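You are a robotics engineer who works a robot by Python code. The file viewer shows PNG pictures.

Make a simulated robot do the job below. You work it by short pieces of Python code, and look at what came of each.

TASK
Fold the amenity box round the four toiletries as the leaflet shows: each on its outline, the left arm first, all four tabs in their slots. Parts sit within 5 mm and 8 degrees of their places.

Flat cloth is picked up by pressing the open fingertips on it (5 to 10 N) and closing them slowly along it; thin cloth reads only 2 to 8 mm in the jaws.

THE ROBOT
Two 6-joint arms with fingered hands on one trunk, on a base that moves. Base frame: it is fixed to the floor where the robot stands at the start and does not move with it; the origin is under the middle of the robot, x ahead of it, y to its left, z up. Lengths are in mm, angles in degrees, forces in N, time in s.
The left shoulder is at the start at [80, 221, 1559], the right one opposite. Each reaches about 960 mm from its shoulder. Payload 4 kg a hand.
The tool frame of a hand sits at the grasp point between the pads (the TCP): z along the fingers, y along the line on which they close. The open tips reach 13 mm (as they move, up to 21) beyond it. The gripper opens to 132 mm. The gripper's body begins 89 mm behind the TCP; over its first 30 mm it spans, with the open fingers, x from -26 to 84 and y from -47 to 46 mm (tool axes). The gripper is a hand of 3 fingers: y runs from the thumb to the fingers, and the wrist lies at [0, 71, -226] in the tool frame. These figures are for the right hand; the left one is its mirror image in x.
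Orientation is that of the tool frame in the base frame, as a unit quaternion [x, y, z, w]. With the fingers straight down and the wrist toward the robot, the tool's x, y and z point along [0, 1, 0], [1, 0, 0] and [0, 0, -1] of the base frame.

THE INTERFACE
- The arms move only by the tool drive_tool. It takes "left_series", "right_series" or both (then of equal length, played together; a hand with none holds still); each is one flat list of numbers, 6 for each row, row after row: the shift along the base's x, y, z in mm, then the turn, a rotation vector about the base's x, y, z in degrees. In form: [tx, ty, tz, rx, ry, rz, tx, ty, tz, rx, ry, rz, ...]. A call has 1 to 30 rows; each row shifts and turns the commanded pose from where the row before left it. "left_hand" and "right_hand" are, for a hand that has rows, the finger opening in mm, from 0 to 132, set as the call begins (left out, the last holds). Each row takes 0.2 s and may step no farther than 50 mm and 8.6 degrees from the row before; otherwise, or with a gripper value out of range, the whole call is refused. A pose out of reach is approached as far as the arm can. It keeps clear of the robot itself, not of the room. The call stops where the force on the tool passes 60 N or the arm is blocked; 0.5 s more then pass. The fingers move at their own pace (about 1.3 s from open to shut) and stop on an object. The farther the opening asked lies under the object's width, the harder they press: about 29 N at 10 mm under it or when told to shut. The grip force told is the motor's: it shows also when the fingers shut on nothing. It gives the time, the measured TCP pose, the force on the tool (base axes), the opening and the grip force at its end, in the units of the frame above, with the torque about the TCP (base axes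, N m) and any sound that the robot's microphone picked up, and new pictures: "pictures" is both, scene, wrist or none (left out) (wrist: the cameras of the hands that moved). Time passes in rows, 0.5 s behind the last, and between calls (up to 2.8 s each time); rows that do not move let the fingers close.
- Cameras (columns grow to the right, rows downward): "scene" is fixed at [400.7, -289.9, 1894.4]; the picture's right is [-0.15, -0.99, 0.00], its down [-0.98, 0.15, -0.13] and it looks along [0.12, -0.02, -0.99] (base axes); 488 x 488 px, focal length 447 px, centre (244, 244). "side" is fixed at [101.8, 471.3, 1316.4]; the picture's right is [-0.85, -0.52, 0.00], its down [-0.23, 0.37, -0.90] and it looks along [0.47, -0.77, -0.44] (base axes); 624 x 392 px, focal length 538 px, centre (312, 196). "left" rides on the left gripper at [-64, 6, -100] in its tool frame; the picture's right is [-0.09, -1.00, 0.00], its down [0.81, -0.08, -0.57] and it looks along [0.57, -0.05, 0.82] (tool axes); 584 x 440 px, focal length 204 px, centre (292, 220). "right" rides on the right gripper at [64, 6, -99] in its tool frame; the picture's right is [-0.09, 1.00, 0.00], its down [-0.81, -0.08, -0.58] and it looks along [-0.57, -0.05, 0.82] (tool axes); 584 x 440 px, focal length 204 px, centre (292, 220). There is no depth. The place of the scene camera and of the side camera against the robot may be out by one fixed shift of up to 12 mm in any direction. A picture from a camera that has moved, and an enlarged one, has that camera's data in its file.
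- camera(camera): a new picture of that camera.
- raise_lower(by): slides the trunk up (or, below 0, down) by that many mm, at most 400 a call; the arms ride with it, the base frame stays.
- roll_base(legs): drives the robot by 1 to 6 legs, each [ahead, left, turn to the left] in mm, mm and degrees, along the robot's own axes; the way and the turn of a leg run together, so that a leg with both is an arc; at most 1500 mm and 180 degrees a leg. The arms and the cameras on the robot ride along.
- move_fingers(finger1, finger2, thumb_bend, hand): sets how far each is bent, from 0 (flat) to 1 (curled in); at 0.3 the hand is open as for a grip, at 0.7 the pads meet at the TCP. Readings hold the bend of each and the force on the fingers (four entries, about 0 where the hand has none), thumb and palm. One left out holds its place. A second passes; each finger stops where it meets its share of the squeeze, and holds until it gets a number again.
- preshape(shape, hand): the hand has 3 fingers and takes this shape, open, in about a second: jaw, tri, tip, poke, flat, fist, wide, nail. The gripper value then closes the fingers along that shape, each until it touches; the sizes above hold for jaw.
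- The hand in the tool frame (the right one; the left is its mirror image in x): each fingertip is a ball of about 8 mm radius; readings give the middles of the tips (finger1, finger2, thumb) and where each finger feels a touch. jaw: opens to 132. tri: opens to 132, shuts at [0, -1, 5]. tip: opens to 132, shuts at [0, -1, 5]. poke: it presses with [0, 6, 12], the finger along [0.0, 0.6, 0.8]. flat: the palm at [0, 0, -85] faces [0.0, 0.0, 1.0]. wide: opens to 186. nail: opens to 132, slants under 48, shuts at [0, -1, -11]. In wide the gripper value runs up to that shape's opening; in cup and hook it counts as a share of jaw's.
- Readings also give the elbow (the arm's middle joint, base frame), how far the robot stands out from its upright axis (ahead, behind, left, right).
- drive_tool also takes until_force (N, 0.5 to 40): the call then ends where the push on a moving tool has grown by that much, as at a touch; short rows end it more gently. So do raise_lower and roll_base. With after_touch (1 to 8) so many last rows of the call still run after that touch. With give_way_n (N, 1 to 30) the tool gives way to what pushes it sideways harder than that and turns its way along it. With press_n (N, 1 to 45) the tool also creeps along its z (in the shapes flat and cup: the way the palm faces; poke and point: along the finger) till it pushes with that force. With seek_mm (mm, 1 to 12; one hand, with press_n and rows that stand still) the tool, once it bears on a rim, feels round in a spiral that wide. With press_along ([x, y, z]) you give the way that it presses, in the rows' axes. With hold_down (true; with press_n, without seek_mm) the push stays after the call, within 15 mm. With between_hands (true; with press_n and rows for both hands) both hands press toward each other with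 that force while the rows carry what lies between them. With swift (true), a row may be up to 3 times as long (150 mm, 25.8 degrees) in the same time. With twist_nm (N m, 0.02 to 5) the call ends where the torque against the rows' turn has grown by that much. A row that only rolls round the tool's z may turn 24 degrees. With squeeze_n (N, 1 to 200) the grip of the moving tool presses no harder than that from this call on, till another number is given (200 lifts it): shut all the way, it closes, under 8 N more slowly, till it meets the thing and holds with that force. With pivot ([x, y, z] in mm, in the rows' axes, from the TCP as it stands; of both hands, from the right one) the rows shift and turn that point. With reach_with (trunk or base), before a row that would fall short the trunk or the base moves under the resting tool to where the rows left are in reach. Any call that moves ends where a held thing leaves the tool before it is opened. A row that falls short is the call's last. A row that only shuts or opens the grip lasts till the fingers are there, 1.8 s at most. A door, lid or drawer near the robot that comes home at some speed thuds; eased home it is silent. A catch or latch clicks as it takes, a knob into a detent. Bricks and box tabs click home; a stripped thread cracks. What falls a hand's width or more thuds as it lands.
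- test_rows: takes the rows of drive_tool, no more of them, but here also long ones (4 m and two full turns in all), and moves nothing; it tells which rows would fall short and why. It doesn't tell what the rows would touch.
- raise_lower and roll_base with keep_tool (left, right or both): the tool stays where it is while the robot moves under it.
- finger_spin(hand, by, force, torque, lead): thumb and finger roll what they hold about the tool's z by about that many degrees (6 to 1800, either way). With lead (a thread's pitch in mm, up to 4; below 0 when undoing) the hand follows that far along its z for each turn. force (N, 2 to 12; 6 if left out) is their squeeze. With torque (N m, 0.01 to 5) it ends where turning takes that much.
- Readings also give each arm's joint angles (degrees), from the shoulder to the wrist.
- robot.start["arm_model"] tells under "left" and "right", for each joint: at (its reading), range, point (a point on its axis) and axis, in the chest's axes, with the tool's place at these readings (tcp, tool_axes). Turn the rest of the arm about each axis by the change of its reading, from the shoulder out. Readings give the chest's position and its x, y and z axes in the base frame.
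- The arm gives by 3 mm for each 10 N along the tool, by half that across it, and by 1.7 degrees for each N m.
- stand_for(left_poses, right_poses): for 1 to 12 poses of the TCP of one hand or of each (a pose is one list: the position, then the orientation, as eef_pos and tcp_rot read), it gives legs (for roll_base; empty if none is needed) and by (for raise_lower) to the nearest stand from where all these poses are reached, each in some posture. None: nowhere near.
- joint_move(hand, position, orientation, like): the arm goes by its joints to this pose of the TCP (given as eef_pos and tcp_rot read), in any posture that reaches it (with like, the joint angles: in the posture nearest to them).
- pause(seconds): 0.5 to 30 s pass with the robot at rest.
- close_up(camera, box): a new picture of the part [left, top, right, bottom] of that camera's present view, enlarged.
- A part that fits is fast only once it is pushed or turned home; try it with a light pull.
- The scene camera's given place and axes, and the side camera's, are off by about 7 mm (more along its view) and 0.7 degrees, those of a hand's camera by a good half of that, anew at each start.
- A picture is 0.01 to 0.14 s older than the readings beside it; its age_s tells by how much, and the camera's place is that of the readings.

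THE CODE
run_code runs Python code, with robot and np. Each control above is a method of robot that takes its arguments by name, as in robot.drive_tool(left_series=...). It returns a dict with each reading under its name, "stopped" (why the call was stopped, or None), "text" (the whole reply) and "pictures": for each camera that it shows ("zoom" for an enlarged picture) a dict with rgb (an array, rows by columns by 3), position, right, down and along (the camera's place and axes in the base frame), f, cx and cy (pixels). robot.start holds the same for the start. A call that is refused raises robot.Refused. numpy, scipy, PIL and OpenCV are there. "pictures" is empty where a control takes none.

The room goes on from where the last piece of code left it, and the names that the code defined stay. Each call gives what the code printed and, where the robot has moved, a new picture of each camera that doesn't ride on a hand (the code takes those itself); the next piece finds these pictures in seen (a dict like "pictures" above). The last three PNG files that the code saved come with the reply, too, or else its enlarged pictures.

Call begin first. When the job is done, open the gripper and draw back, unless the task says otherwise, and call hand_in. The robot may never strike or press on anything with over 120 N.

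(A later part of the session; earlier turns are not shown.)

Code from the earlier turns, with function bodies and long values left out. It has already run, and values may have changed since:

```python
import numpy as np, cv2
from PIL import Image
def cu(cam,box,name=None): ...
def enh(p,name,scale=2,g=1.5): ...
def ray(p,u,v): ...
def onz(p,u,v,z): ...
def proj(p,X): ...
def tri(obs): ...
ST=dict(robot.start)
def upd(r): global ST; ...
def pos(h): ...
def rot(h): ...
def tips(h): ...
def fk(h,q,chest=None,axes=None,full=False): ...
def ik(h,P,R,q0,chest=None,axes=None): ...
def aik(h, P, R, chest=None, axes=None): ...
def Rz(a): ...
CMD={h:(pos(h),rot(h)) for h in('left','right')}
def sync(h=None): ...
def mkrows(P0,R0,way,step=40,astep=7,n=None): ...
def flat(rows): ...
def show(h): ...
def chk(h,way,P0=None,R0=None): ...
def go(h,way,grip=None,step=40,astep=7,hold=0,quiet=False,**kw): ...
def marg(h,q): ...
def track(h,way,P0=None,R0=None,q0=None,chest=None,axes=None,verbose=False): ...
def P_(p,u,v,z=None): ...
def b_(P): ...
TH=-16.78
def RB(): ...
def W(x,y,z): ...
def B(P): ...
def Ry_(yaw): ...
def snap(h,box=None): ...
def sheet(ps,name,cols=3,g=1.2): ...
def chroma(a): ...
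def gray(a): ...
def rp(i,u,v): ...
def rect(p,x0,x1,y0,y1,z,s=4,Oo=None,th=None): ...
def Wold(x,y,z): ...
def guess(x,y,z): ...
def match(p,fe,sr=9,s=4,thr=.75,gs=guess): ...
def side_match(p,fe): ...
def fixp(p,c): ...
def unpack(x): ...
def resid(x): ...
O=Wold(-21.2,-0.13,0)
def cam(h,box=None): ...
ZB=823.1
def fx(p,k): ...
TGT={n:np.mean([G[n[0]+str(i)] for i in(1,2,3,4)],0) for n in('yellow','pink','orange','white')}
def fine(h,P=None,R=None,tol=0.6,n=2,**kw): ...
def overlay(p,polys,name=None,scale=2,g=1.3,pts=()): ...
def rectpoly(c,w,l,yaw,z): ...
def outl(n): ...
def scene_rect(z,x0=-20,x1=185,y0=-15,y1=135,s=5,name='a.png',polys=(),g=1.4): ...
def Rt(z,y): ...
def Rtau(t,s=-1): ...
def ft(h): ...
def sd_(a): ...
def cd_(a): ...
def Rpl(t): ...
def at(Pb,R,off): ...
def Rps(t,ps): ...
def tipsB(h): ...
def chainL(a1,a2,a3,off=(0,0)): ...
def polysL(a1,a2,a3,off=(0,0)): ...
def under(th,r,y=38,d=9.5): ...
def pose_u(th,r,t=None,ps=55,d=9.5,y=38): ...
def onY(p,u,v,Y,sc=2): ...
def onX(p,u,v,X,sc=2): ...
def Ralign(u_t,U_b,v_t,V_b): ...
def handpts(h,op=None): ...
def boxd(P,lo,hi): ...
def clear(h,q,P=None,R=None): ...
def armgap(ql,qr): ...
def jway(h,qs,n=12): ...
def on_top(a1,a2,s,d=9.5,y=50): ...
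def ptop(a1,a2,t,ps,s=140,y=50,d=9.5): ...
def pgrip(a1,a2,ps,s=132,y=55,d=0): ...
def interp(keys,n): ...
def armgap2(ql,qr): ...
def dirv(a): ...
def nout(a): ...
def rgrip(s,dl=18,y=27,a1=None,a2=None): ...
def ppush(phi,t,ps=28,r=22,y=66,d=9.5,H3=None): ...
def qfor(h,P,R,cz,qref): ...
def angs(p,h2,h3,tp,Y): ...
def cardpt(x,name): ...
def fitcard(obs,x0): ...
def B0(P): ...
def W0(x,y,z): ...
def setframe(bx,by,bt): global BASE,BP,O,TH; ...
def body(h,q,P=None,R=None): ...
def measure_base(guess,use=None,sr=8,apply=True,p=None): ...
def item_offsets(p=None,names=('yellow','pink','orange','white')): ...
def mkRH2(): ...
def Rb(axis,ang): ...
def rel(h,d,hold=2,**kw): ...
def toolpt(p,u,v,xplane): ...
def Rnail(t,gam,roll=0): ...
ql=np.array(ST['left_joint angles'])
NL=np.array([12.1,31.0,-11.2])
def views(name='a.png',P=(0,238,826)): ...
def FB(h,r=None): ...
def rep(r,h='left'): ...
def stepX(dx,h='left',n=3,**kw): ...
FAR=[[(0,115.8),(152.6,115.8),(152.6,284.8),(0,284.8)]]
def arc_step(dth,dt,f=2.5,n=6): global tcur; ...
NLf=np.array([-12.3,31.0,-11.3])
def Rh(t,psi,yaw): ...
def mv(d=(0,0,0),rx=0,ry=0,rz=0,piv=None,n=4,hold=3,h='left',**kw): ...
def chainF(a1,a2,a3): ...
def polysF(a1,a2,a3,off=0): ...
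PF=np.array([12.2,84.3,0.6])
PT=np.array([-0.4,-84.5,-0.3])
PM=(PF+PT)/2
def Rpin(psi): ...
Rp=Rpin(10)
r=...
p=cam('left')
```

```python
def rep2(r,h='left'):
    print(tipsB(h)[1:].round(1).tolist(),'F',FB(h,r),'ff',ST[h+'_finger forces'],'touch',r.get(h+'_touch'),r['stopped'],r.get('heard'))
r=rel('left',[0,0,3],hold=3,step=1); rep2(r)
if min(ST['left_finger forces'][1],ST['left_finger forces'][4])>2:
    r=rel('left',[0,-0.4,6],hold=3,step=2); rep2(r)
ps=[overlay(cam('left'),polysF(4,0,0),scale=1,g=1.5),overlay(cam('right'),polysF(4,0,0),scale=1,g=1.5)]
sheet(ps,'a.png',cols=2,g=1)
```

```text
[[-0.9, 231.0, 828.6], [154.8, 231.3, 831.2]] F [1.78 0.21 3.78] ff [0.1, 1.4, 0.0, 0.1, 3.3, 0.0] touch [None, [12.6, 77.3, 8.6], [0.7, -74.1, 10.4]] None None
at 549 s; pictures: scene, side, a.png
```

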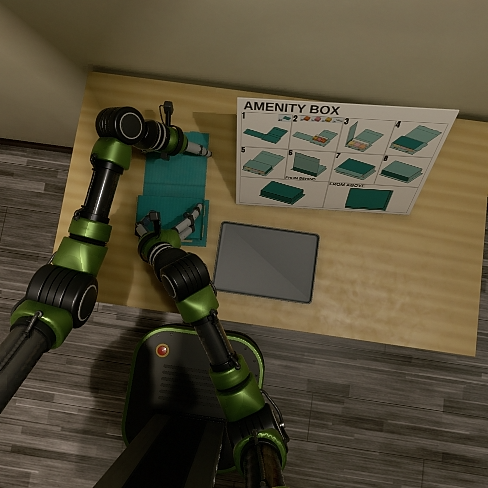

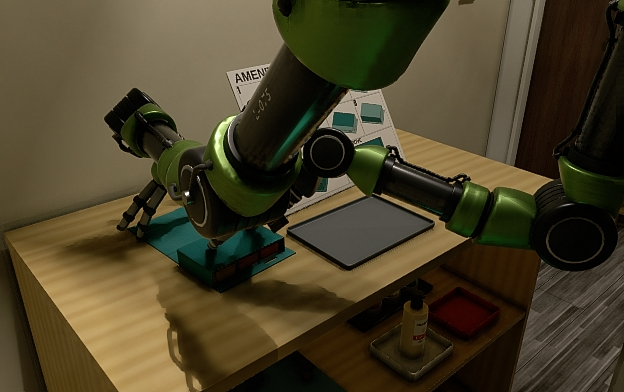

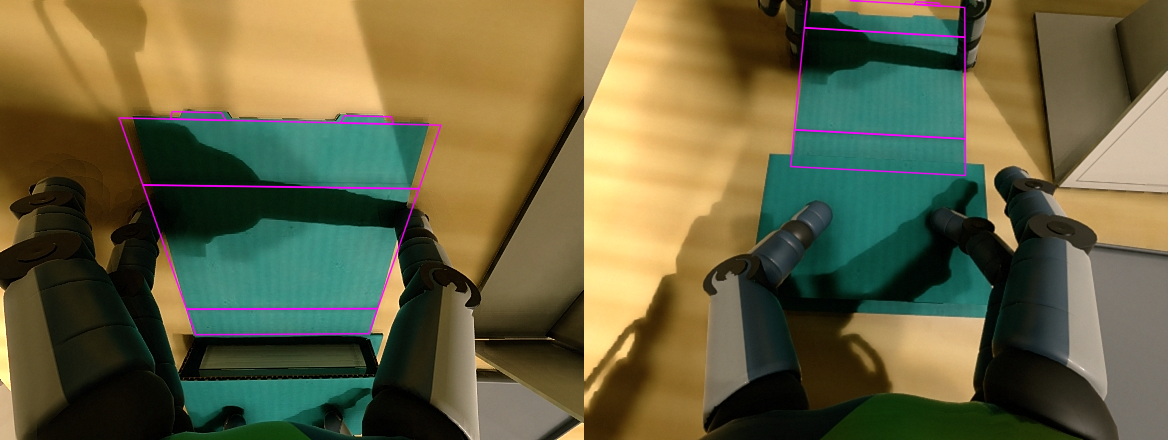

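```python
r=rel('left',[0,0,2],hold=0)
upd(robot.move_fingers(finger2=0.12,thumb_bend=0.12,hand='left'))
r=rel('left',[0,0,45],hold=1); print(tipsB('left'),r['stopped'])
if tipsB('left')[1,2]<860: r=rel('left',[0,0,40],hold=1); print(tipsB('left'),r['stopped'])
upd(robot.preshape(shape='nail',hand='left'))
upd(robot.drive_tool(left_series=[0]*6*6,left_hand=46,squeeze_n=200)); sync('left'); print(ft('left'))
R=Rh(12,-1,-9)
go('left',[(at((-16,244,865),R,NLf),R)],hold=2)
x=measure_base(BP,apply=False,use=['NR','FR','sN2b','FendR'])
print(tipsB('right'),ST['right_force'])
```

```text
[[-23.52 250.75 894.36]
 [-15.34 228.53 882.81]
 [171.4  225.82 884.42]] None
[[-11.7, 30.9, -11.2], [12.3, 31.2, -10.4], [-0.6, -31.8, -11.1]]
left pos [804.1 -96.6 859.3] F [0.2, 0.4, 0.3] gap 45.6 gf 0.1 q [3.0, 44.0, 0.0, 45.4, 51.5, -96.2, 85.7]
base [-8.3  -2.01  4.74] n 4 res 0.15 {'NR': ([0.0, 0.4], 1.0), 'FR': ([-0.2, 0.4], 1.0), 'sN2b': ([0.2, 0.4], 0.99), 'FendR': ([-0.6, 0.2], 0.99)}
[[147.44  88.25 882.36]
 [116.67  68.01 862.48]
 [ 38.92  67.55 864.67]] [-0.4, 1.1, 14.6]
at 558 s; pictures: scene, side, 705_zoom.png
```

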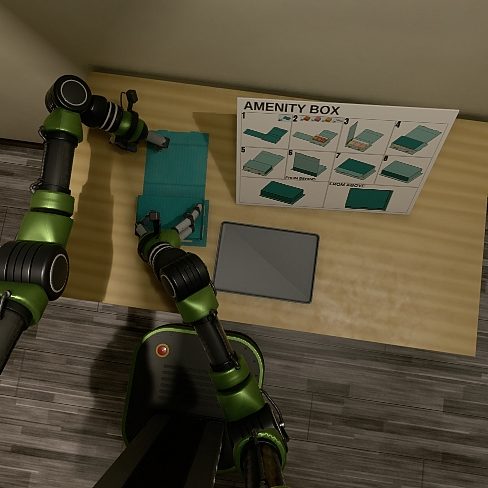

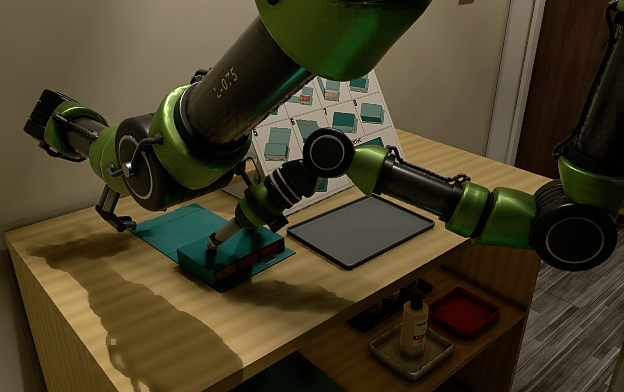

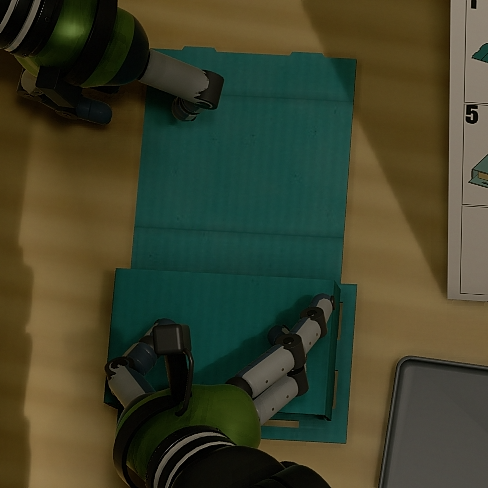

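```python
setframe(-8.3,-2.01,4.74)
R=Rh(12,-1,-9)
go('left',[(at((-12,244,834),R,NLf),R)],hold=3,quiet=True); print(tipsB('left'),ST['left_joint angles'])
r=go('left',[(CMD['left'][0]+[0,0,-9],None)],step=0.7,until_force=1.5,quiet=True); rep(r)
r=stepX([3,0,0],n=4,press_n=2,press_along=[0,0,-1])
for i in range(8):
    r=stepX([0.9,0,0],n=2,press_n=2,press_along=[0,0,-1])
    if FB('left',r)[0]<-3.3: break
r=mv((0.3,0,2),n=3)
views(P=(0,240,826))
```

```text
[[-13.76 243.2  832.47]
 [-17.67 219.5  832.18]
 [ 45.17 222.85 845.45]] [2.8, 46.0, 0.0, 36.5, 51.1, -91.6, 80.4]
["stopped in row 9 (left hand): the force on the tool changed by as much as was asked; the commanded pose now lies on the row's line, as far along as the tool got"]
STOPPED stopped in row 9 (left hand): the force on the tool changed by as much as was asked; the commanded pose now lies on the row's line, as far along as the tool got
[[-12.8, 245.3, 828.0], [-16.7, 221.7, 827.7]] F [-0.06 -0.22 -0.2 ] ff [0.0, 0.0, 0.1, 0.0, 0.0, 0.0] touch None stopped in row 9 (left hand): the force on the tool changed by as much as was asked; the commanded pose now lies on the row's line, as far along as the tool got None
[[-10.4, 245.5, 828.2], [-14.4, 221.9, 827.8]] F [-0.72 -0.17  2.14] ff [2.3, 0.0, 0.0, 0.0, 0.0, 0.1] touch [[-12.1, 32.9, -2.7], None, None] None None
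[[-9.9, 245.8, 828.1], [-13.8, 222.1, 827.7]] F [-0.75  0.15  2.82] ff [2.8, 0.1, 0.1, 0.1, 0.0, 0.0] touch [[-12.7, 32.7, -3.5], None, None] None None
[[-8.1, 246.8, 827.1], [-12.0, 222.3, 828.1]] F [-0.7  -0.06  2.54] ff [2.4, 0.0, 0.0, 0.1, 0.0, 0.1] touch [[-12.1, 32.6, -2.7], None, None] None None
[[-6.7, 244.2, 827.8], [-10.6, 220.4, 827.9]] F [-0.28 -0.56  1.37] ff [0.1, 0.0, 0.0, 0.1, 0.0, 0.0] touch None None None
[[-6.8, 244.7, 826.7], [-10.7, 220.9, 826.8]] F [-1.33 -0.41  2.97] ff [2.0, 0.0, 0.0, 0.1, 0.1, 0.0] touch [[-11.7, 32.1, -2.8], None, None] None None
[[-6.6, 244.7, 826.9], [-10.5, 221.0, 827.0]] F [-1.12  0.44  2.3 ] ff [2.6, 0.0, 0.0, 0.0, 0.0, 0.1] touch [[-12.2, 31.3, -2.8], None, None] None None
[[-5.7, 245.8, 828.2], [-9.4, 221.5, 828.4]] F [-1.05 -0.33  2.92] ff [2.8, 0.1, 0.0, 0.0, 0.0, 0.1] touch [[-12.8, 32.8, -2.6], None, None] None None
[[-4.5, 245.7, 827.0], [-8.1, 221.4, 827.2]] F [-1.99 -0.55  2.08] ff [3.4, 0.0, 0.1, 0.0, 0.0, 0.2] touch [[-13.0, 30.7, -3.1], None, None] None None
[[-4.8, 245.5, 825.9], [-7.5, 221.4, 827.5]] F [-4.06 -0.41  2.32] ff [4.8, 0.0, 0.0, 0.1, 0.0, 0.0] touch [[-13.8, 30.0, -3.3], None, None] None None
[[-4.1, 245.1, 829.0], [-8.2, 220.9, 829.9]] F [-3.82  1.51  0.25] ff [4.0, 0.0, 0.0, 0.0, 0.0, 0.1] touch [[-16.1, 28.4, -2.7], None, None] None None
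at 574 s; pictures: scene, side, a.png
```

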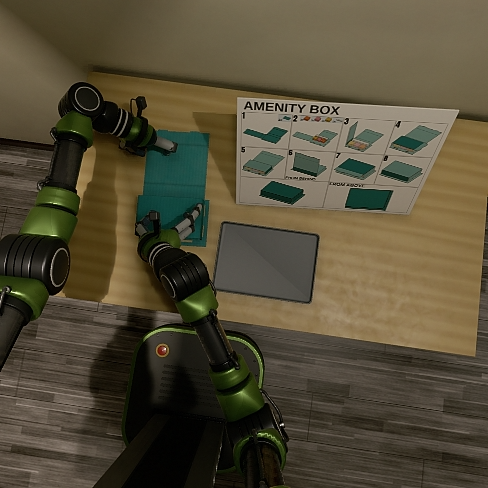

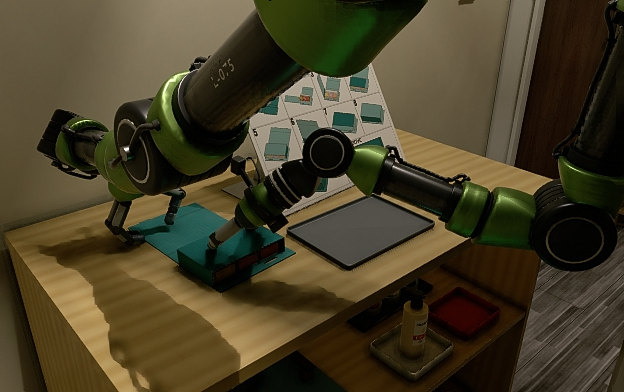

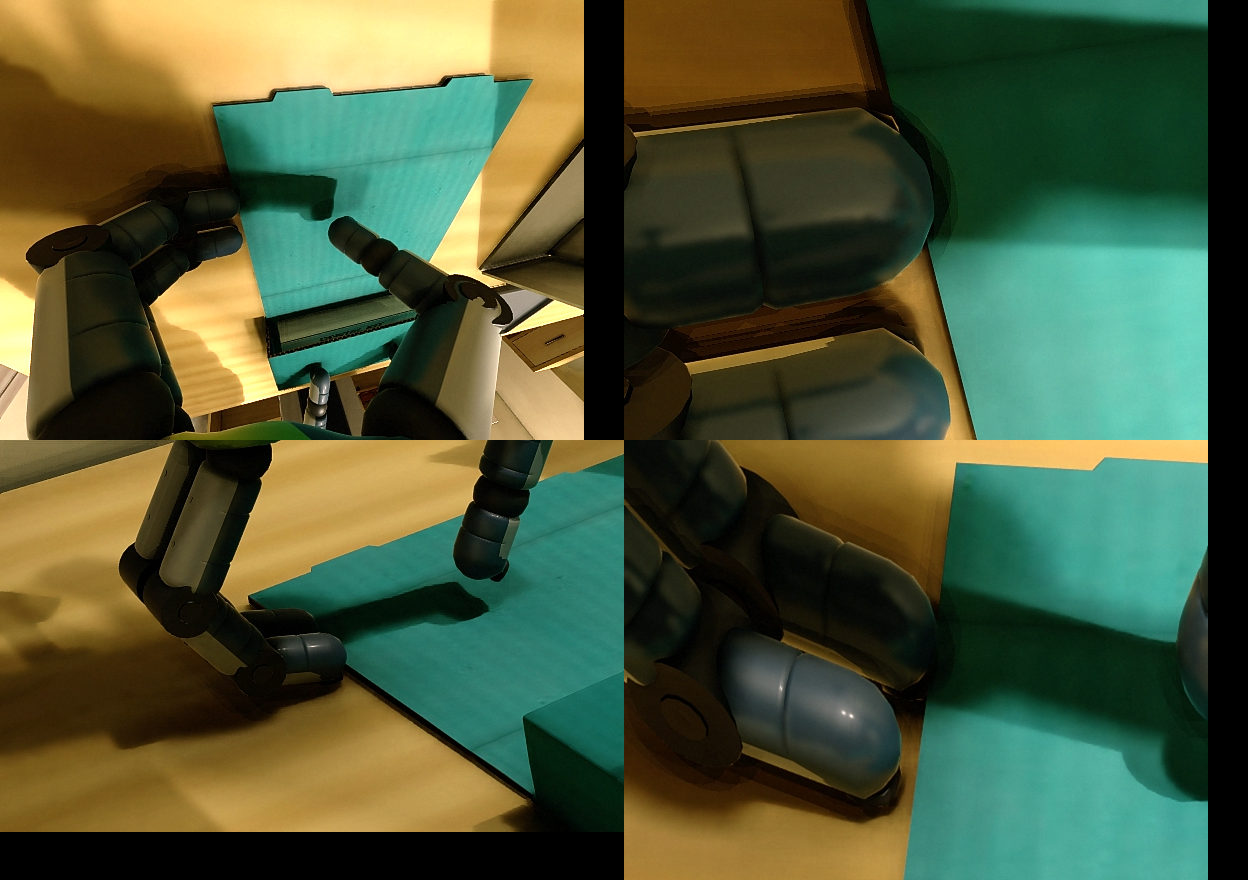

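```python
def swing(dth,dx=0,n=4,follow=1.0,hold=3,cen=(115.8,821.5),piv=None):
    piv=NLf if piv is None else piv
    P,R=CMD['left']; c=B(P+R.apply(piv)); v=c[1:]-np.array(cen); a=np.radians(dth)
    v2=np.array([v[0]*np.cos(a)-v[1]*np.sin(a),v[0]*np.sin(a)+v[1]*np.cos(a)])
    return mv((dx,*(v2-v)),rx=dth*follow,piv=piv,n=n,hold=hold)
for i in range(4):
    f=FB('left',r)[0]
    r=swing(2.5,dx=0.4 if f>-3.3 else 0,n=4)
    if FB('left',r)[0]>-1.2: break
views(P=(0,240,836))
```

```text
[[-4.9, 244.3, 834.2], [-8.7, 220.4, 832.6]] F [-3.26  0.46 -0.4 ] ff [3.5, 0.1, 0.0, 0.1, 0.1, 0.0] touch [[-16.7, 27.0, -2.8], None, None] None None
[[-2.6, 244.2, 841.1], [-6.5, 220.3, 838.4]] F [-3.07  0.3  -0.68] ff [3.0, 0.0, 0.1, 0.0, 0.1, 0.0] touch [[-16.6, 26.5, -2.4], None, None] None None
[[-2.9, 243.0, 846.3], [-6.6, 219.3, 842.6]] F [-3.08  0.18 -1.2 ] ff [2.9, 0.1, 0.1, 0.0, 0.0, 0.1] touch [[-16.3, 26.5, -2.9], None, None] None None
[[-1.5, 242.3, 849.1], [-5.8, 218.6, 846.6]] F [-3.13  0.3  -1.29] ff [3.3, 0.0, 0.0, 0.0, 0.1, 0.1] touch [[-15.8, 27.4, -2.3], None, None] None None
at 580 s; pictures: scene, side, a.png
```

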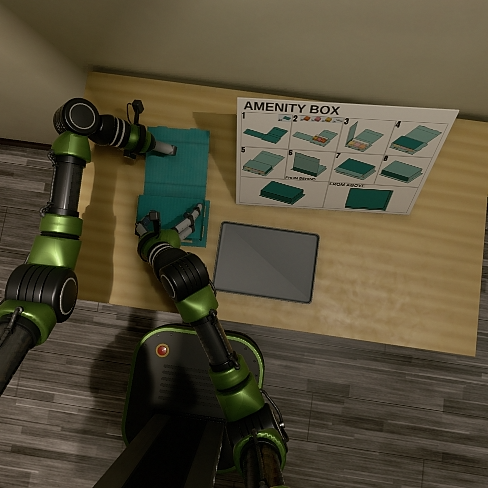

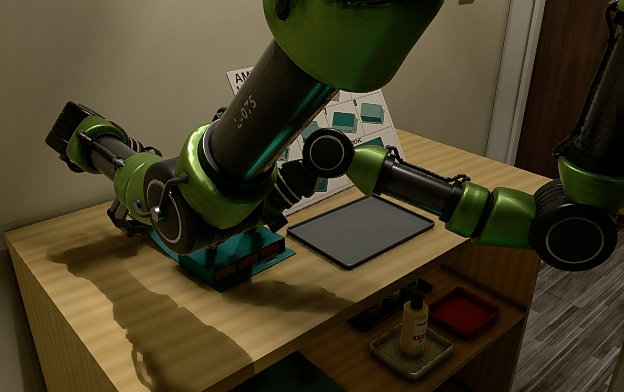

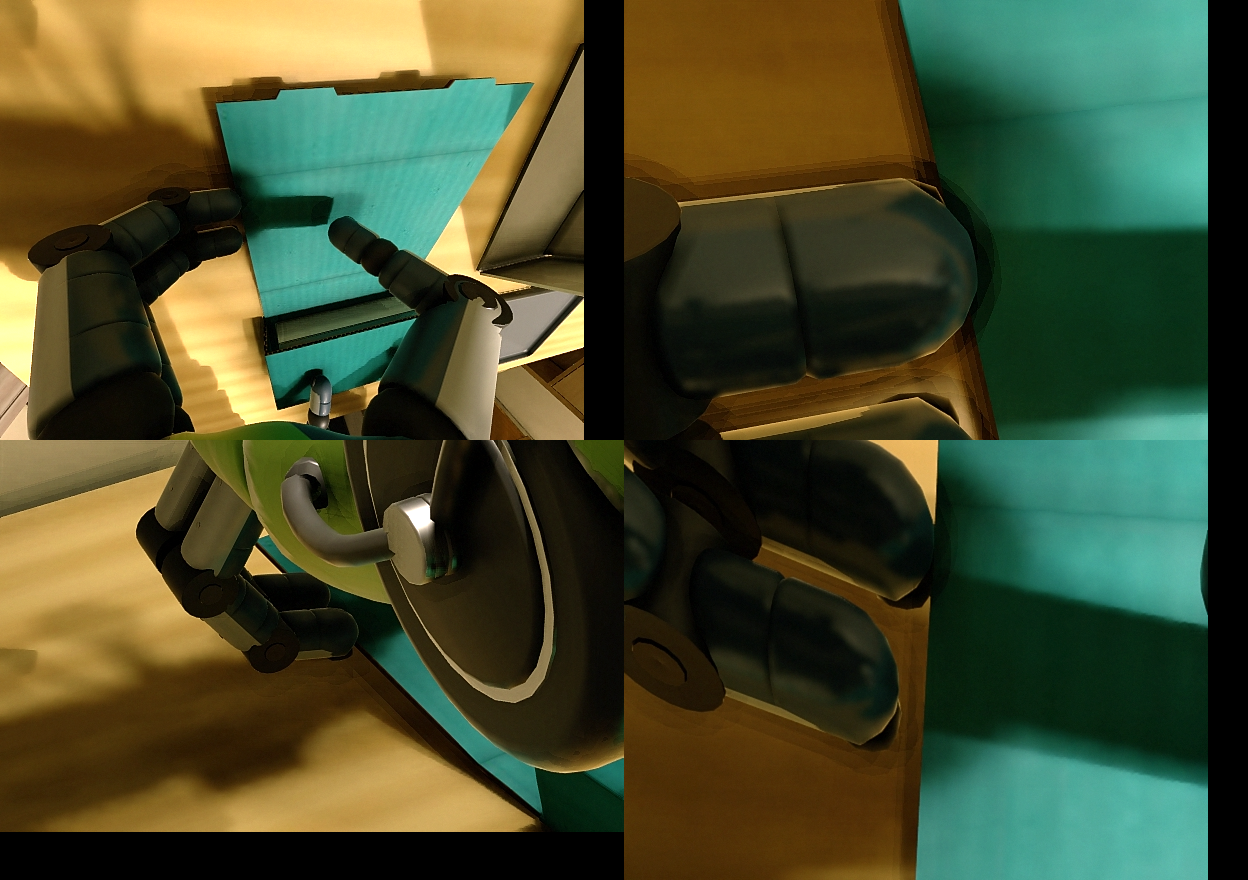

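```python
for i in range(4):
    f=FB('left',r)[0]
    r=swing(5,dx=0.4 if f>-2.7 else 0,n=5)
    if FB('left',r)[0]>-1.2: break
print(ST['left_joint angles'],armgap2(np.array(ST['left_joint angles']),np.array(ST['right_joint angles'])),ST['right_force'])
ps=[overlay(cam('left'),polysF(20,10,0),scale=1,g=1.5),overlay(cam('right'),polysF(20,10,0),scale=1,g=1.5)]
sheet(ps,'a.png',cols=2,g=1)
```

```text
[[-1.4, 238.5, 862.8], [-5.0, 215.4, 857.0]] F [-0.02  0.23 -0.17] ff [0.0, 0.1, 0.0, 0.0, 0.0, 0.0] touch None None None
[1.3, 31.6, 0.0, 66.3, 50.4, -90.8, 81.9] (99, 14, 8) [0.6, -1.2, 14.7]
at 582 s; pictures: scene, side, a.png
```

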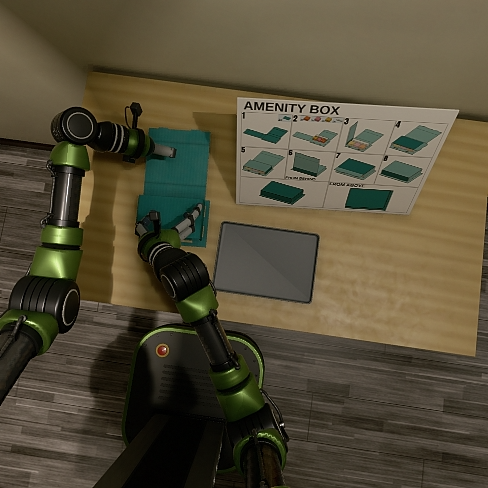

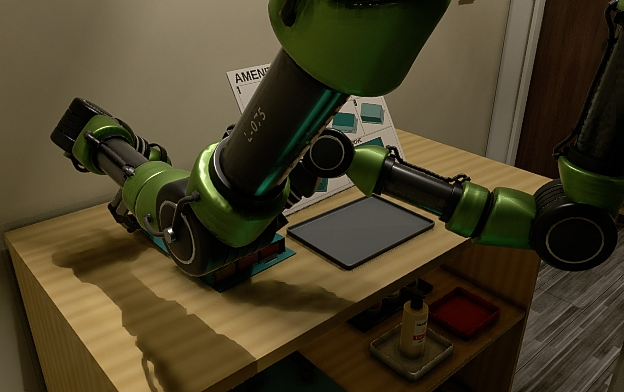

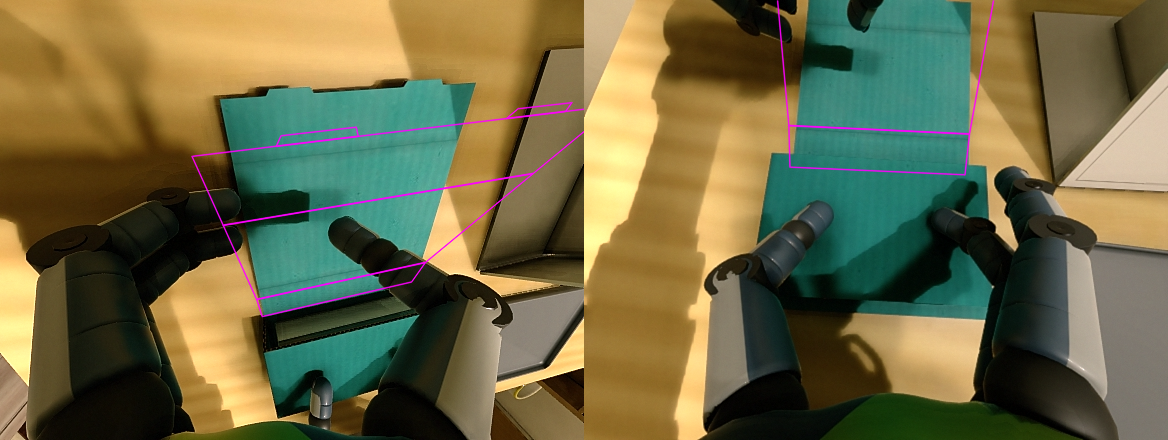

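```python
rel('left',[-22,0,0],hold=2)
x=measure_base(BP,apply=False,use=['NR','FR','sN2b'])
pl=cam('left'); 
overlay(pl,polysF(4,0,0),'a.png',g=1.6)
raw,psn=scene_rect(ZB,x0=-40,x1=200,y0=-20,y1=310,s=3,name='b.png',polys=[[(0,0),(164.9,0),(164.7,115.8),(0,115.8)]]+FAR)
```

```text
base [-8.58 -0.64  3.75] n 3 res 0.12 {'NR': ([-0.2, -1.4], 1.0), 'FR': ([1.8, -1.6], 1.0), 'sN2b': ([0.0, -0.8], 0.99)}
at 583 s; pictures: scene, side, a.png, b.png
```

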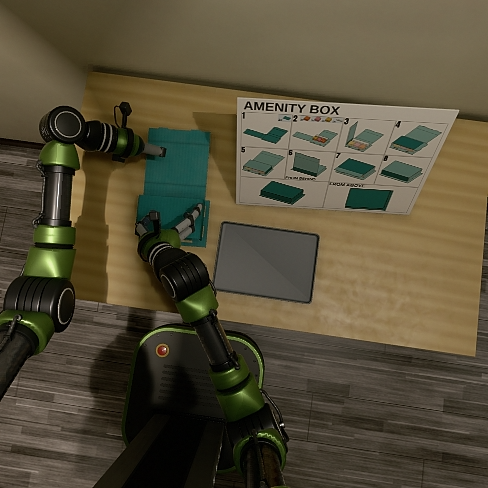

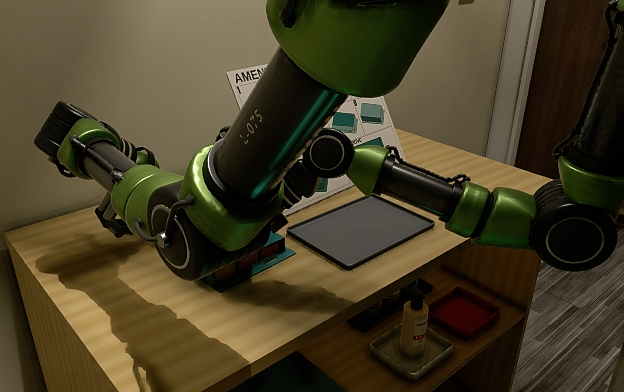

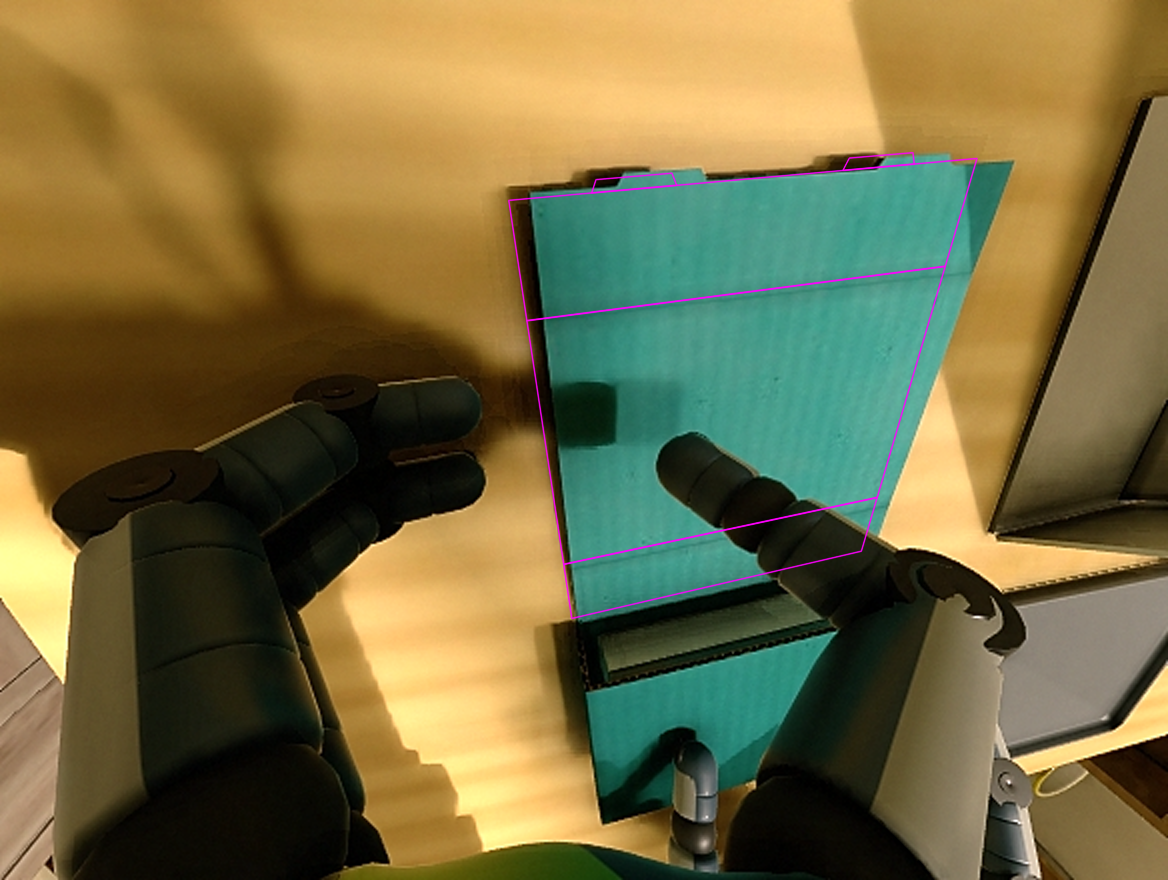

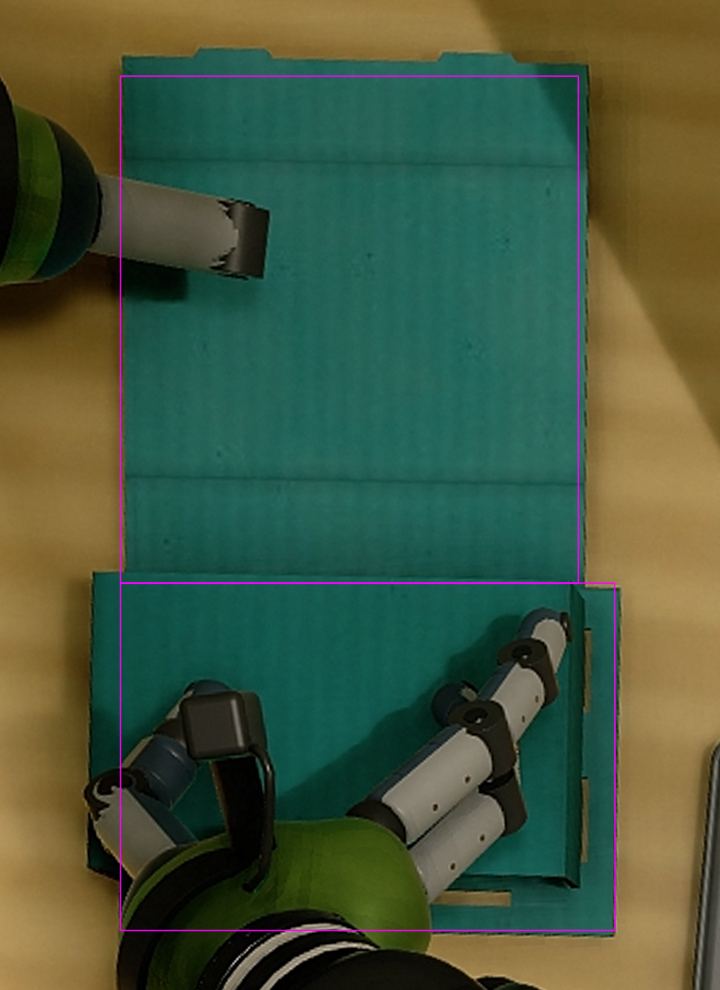

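```python
oldO,oldTH=O.copy(),TH
def sc_uv(px,py,x0=-40,y1=310,s=3): 
    return proj(psn,oldO+Rz(oldTH-90).apply([x0+px/s,y1-py/s,ZB]))
setframe(-8.58,-0.64,3.75)
for nm,a,b in(('FL',(531,193),(122.5,56.5)),('FR',(1014,162),(589,65)),('c3L',(545,320),(123,159)),('c3R',(971,272),(588,167))):
    X,res=tri([(pl,a[0]/2,a[1]/2),(psn,*sc_uv(*b))]); print(nm,B(X),res)
overlay(pl,polysF(4.5,0.5,0),'a.png',g=1.6)
```

```text
FL [  0.83 283.1  840.94] [0.2, 0.2]
FR [153.63 282.91 840.54] [0.0, 0.0]
c3L [  0.76 250.65 837.58] [0.2, 0.2]
c3R [153.4  250.78 836.69] [0.1, 0.1]
at 583 s; pictures: a.png
```

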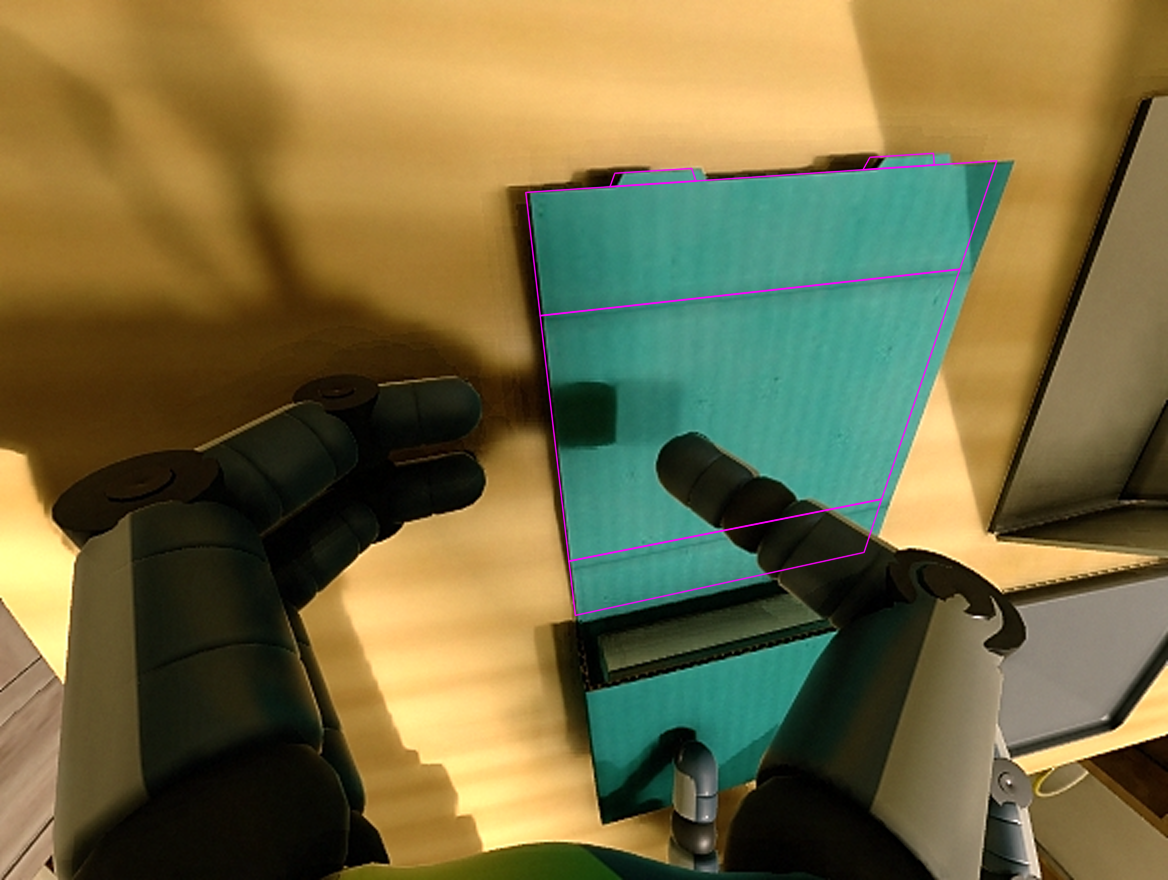

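```python
R=Rh(14,10,25)
P=at((-16,268,830),R,NL)
print([B(P+R.apply(v)).round(1) for v in(NL,NLf,[0,-31.4,-11.4])])
way=[(at((-24,255,875),R,NL),R),(at((-16,268,875),R,NL),R),(at((-16,268,836),R,NL),R)]
way=[(CMD['left'][0]+[0,0,15],None)]+way
print(chk('left',way),track('left',way))
for th in(0,15,30):
    Rr=Rb([1,0,0],th)*R; v=np.array([272-115.8,8.]); a=np.radians(th); c=(6,115.8+v[0]*np.cos(a)-v[1]*np.sin(a),821.5+v[0]*np.sin(a)+v[1]*np.cos(a))
    q,m=qfor('left',at(c,Rr,NL),Rr,ST['chest position'][2],ql); print(th,q.round(),round(m),armgap2(q,np.array(ST['right_joint angles'])),clear('left',q))
```

```text
[array([-16., 268., 830.]), array([-26.2, 289.8, 834.3]), array([ 34.9, 302. , 847.2])]
every row is in reach ((21.8, 5, 0), array([  1.23,  36.72,   0.  ,  52.75,  49.28, -62.06,  99.13]))
0 [ -1.  38.   0.  49.  50. -59.  99.] 47 (89, 14, 8) {'table': -1, 'leaf': 187}
15 [ -1.  27.   0.  72.  50. -56.  95.] 59 (75, 15, 8) {'table': 40, 'leaf': 171}
30 [ -2.  17.   0.  87.  54. -50.  86.] 60 (72, 15, 8) {'table': 77, 'leaf': 156}
at 583 s; pictures: scene, side
```

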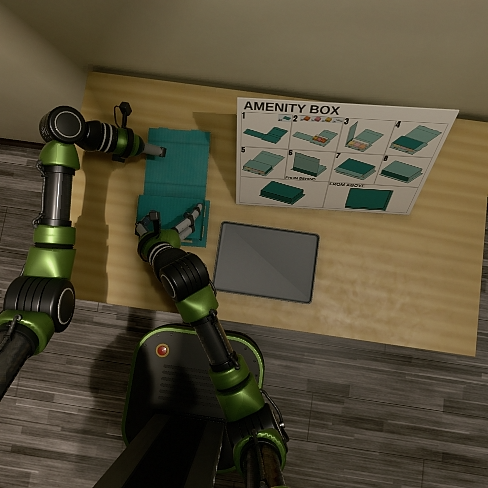

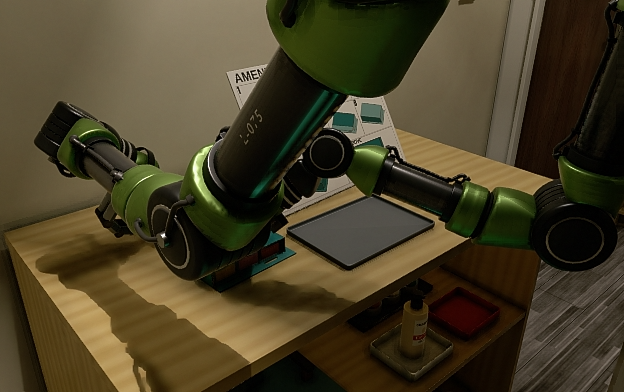

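```python
go('left',way,hold=3,quiet=True); print(tipsB('left'))
r=go('left',[(CMD['left'][0]+[0,0,-10],None)],step=0.7,until_force=1.2,quiet=True); rep(r)
r=mv((0,0,1.0),n=2)
r=mv((10,2,0),n=5)
r=mv((6,1,0),n=4)
p=cam('left'); overlay(p,polysF(6,0,0),'a.png',g=1.7)
```

```text
[[-26.9  290.17 840.66]
 [-16.71 268.76 836.32]
 [ 34.38 303.32 854.51]]
["stopped in row 15 (left hand): the force on the tool changed by as much as was asked; the commanded pose now lies on the row's line, as far along as the tool got"]
STOPPED stopped in row 15 (left hand): the force on the tool changed by as much as was asked; the commanded pose now lies on the row's line, as far along as the tool got
[[-26.1, 288.9, 832.3], [-15.9, 267.5, 827.9]] F [-0.8  -0.08  0.3 ] ff [0.0, 1.0, 0.1, 0.1, 0.1, 0.0] touch [None, [15.7, 35.2, -4.2], None] stopped in row 15 (left hand): the force on the tool changed by as much as was asked; the commanded pose now lies on the row's line, as far along as the tool got None
[[-26.2, 289.2, 832.4], [-16.1, 267.7, 828.1]] F [ 0.28 -0.28  0.66] ff [0.1, 0.0, 0.0, 0.0, 0.0, 0.0] touch None None None
[[-15.2, 292.1, 833.1], [-5.1, 270.7, 828.7]] F [-0.14 -0.01  0.09] ff [0.0, 0.2, 0.0, 0.1, 0.0, 0.0] touch None None None
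[[-9.1, 292.8, 831.5], [1.0, 271.3, 827.2]] F [-0.46  0.27  0.37] ff [0.0, 1.0, 0.0, 0.1, 0.1, 0.0] touch [None, [16.1, 35.8, -5.9], None] None None
at 593 s; pictures: scene, side, a.png
```

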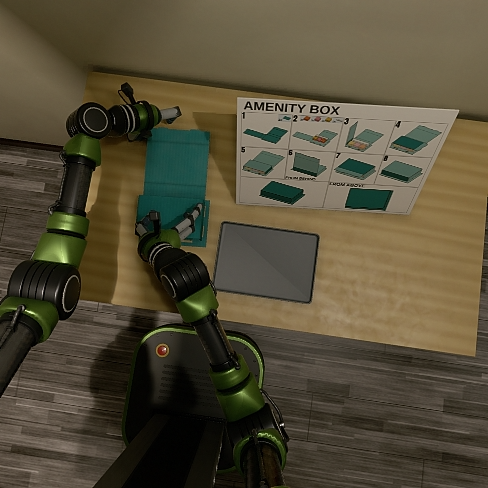

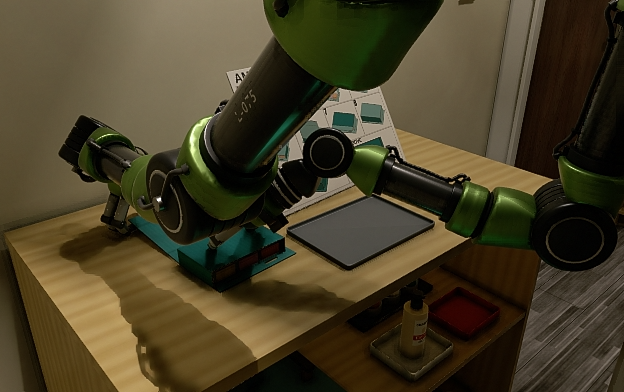

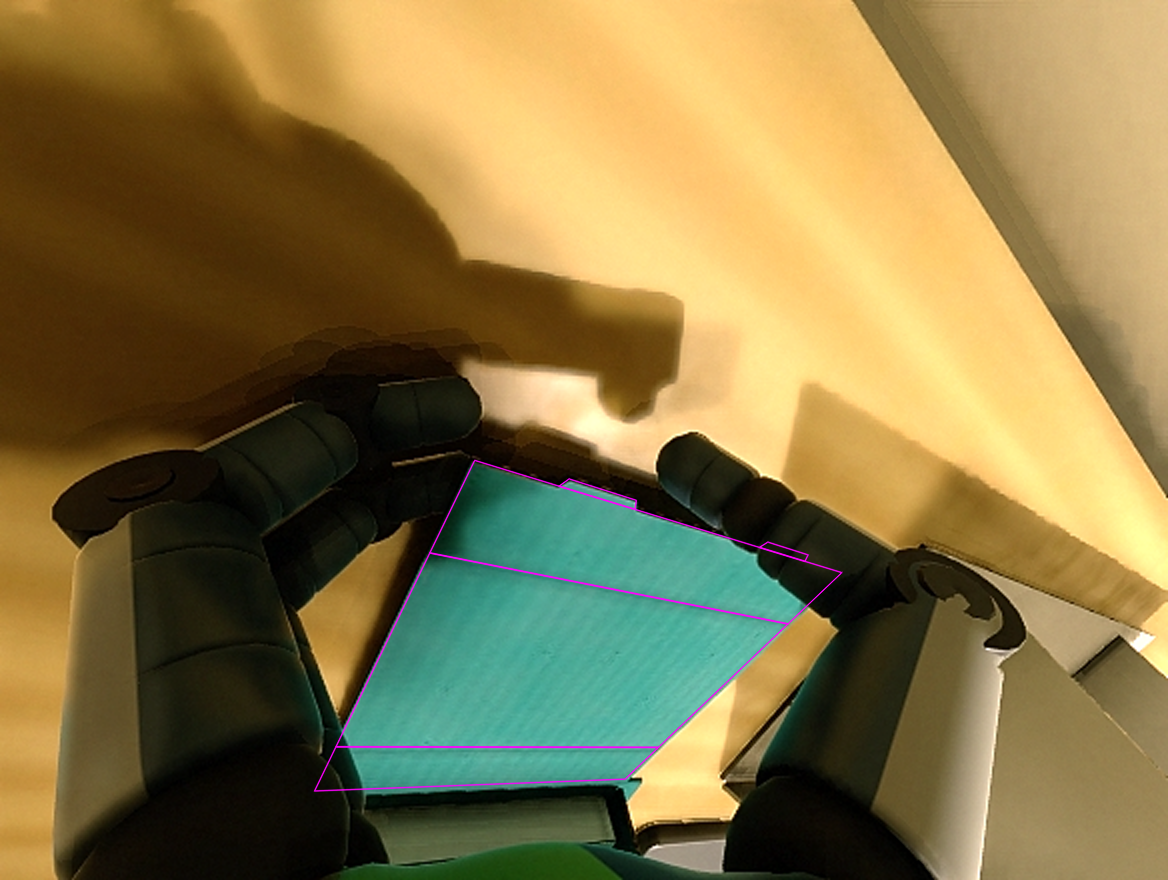

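```python
r=mv((7,-1,2.5),n=4)
for i in range(4):
    r=swing(9.5,n=6,piv=NL,follow=0.9,hold=3)
    if ST['left_finger forces'][1]<0.3: break
print(ST['left_joint angles'],armgap2(np.array(ST['left_joint angles']),np.array(ST['right_joint angles'])),ST['right_force'])
ps=[overlay(cam('left'),polysF(35,12,1),scale=1,g=1.5),overlay(cam('right'),polysF(35,12,1),scale=1,g=1.5)]
sheet(ps,'a.png',cols=2,g=1)
```

```text
[[-1.8, 293.8, 836.4], [8.2, 272.3, 832.1]] F [-0.36 -0.57 -0.68] ff [0.0, 0.6, 0.0, 0.0, 0.0, 0.1] touch [None, [11.6, 37.8, -22.3], None] None None
[[-2.6, 287.4, 863.4], [7.5, 266.9, 855.9]] F [-0.4   0.46 -0.99] ff [0.0, 1.4, 0.1, 0.0, 0.0, 0.0] touch [None, [11.6, 38.7, -21.4], None] None None
[[-3.2, 278.3, 890.7], [7.0, 259.1, 880.3]] F [-0.32  0.32 -1.75] ff [0.0, 1.5, 0.0, 0.1, 0.1, 0.1] touch [None, [12.9, 38.0, -20.4], None] None None
[[-3.2, 264.1, 914.6], [6.9, 246.6, 901.5]] F [-0.46  0.44 -1.41] ff [0.0, 1.7, 0.0, 0.1, 0.0, 0.0] touch [None, [12.7, 37.9, -20.7], None] None None
[[-3.3, 247.2, 938.6], [6.8, 231.9, 923.0]] F [-0.51  0.45 -1.61] ff [0.1, 1.6, 0.0, 0.1, 0.0, 0.0] touch [None, [12.6, 37.9, -20.7], None] None None
[-1.9, 12.7, 0.0, 93.8, 55.2, -49.6, 84.2] (57, 8, 10) [-0.2, -0.4, 15.0]
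at 603 s; pictures: scene, side, a.png
```

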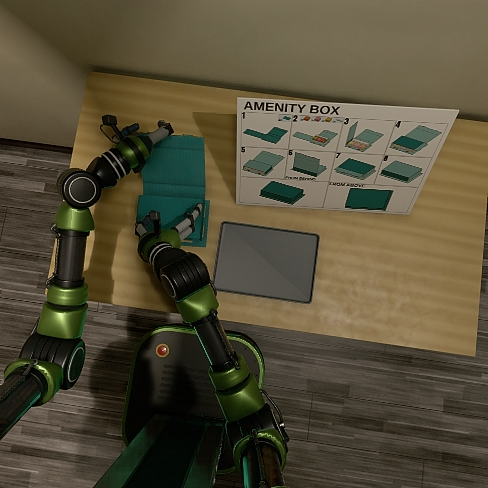

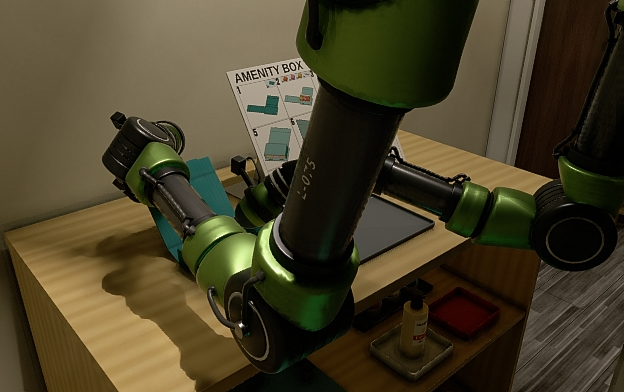

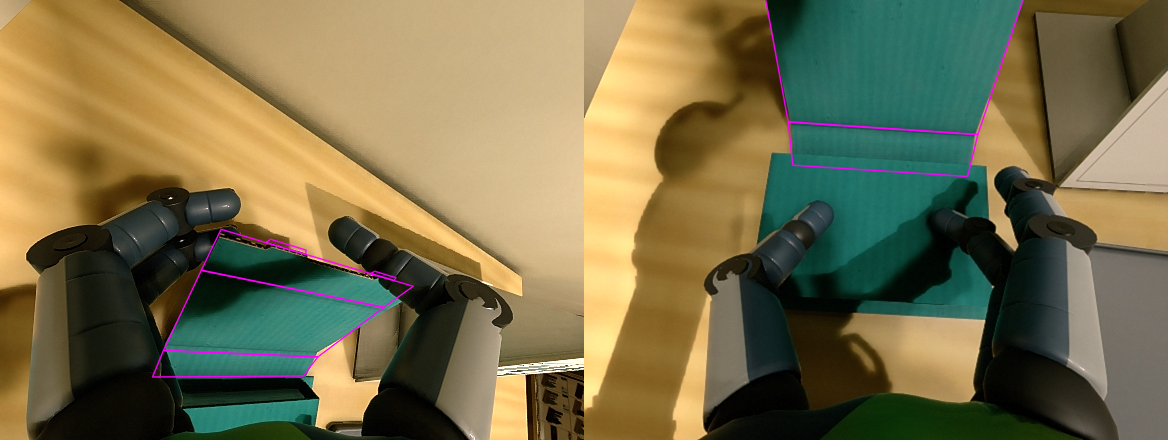

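```python
def boxpolys(n,hx,hy,z0=823.3,z1=843):
    x,y=TGT[n]; c=[(x-hx,y-hy),(x+hx,y-hy),(x+hx,y+hy),(x-hx,y+hy)]
    return [[W(a,b,z) for a,b in c] for z in(z0,z1)]
a=overlay(pl,boxpolys('white',66,10.2)+[[W(-1.8,110.9,854.3),W(154,110.9,854.3),W(154,15.3,854.3),W(-1.8,15.3,854.3)]],None,scale=6,g=2.0)['rgb']
Image.fromarray(a[1600:2200,1650:2700]).save('a.png')
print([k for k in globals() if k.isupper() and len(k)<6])
```

```text
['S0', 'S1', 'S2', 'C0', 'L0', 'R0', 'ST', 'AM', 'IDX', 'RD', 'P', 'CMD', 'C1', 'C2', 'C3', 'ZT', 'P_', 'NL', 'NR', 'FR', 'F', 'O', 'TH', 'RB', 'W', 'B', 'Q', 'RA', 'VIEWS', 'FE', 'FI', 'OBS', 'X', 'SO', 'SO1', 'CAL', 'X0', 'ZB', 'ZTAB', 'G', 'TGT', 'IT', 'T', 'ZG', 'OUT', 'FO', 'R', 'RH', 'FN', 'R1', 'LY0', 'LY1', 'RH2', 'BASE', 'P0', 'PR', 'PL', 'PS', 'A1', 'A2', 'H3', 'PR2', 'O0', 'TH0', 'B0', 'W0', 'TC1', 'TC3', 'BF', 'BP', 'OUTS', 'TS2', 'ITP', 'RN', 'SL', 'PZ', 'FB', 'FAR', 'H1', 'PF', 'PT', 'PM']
at 603 s; pictures: a.png
```

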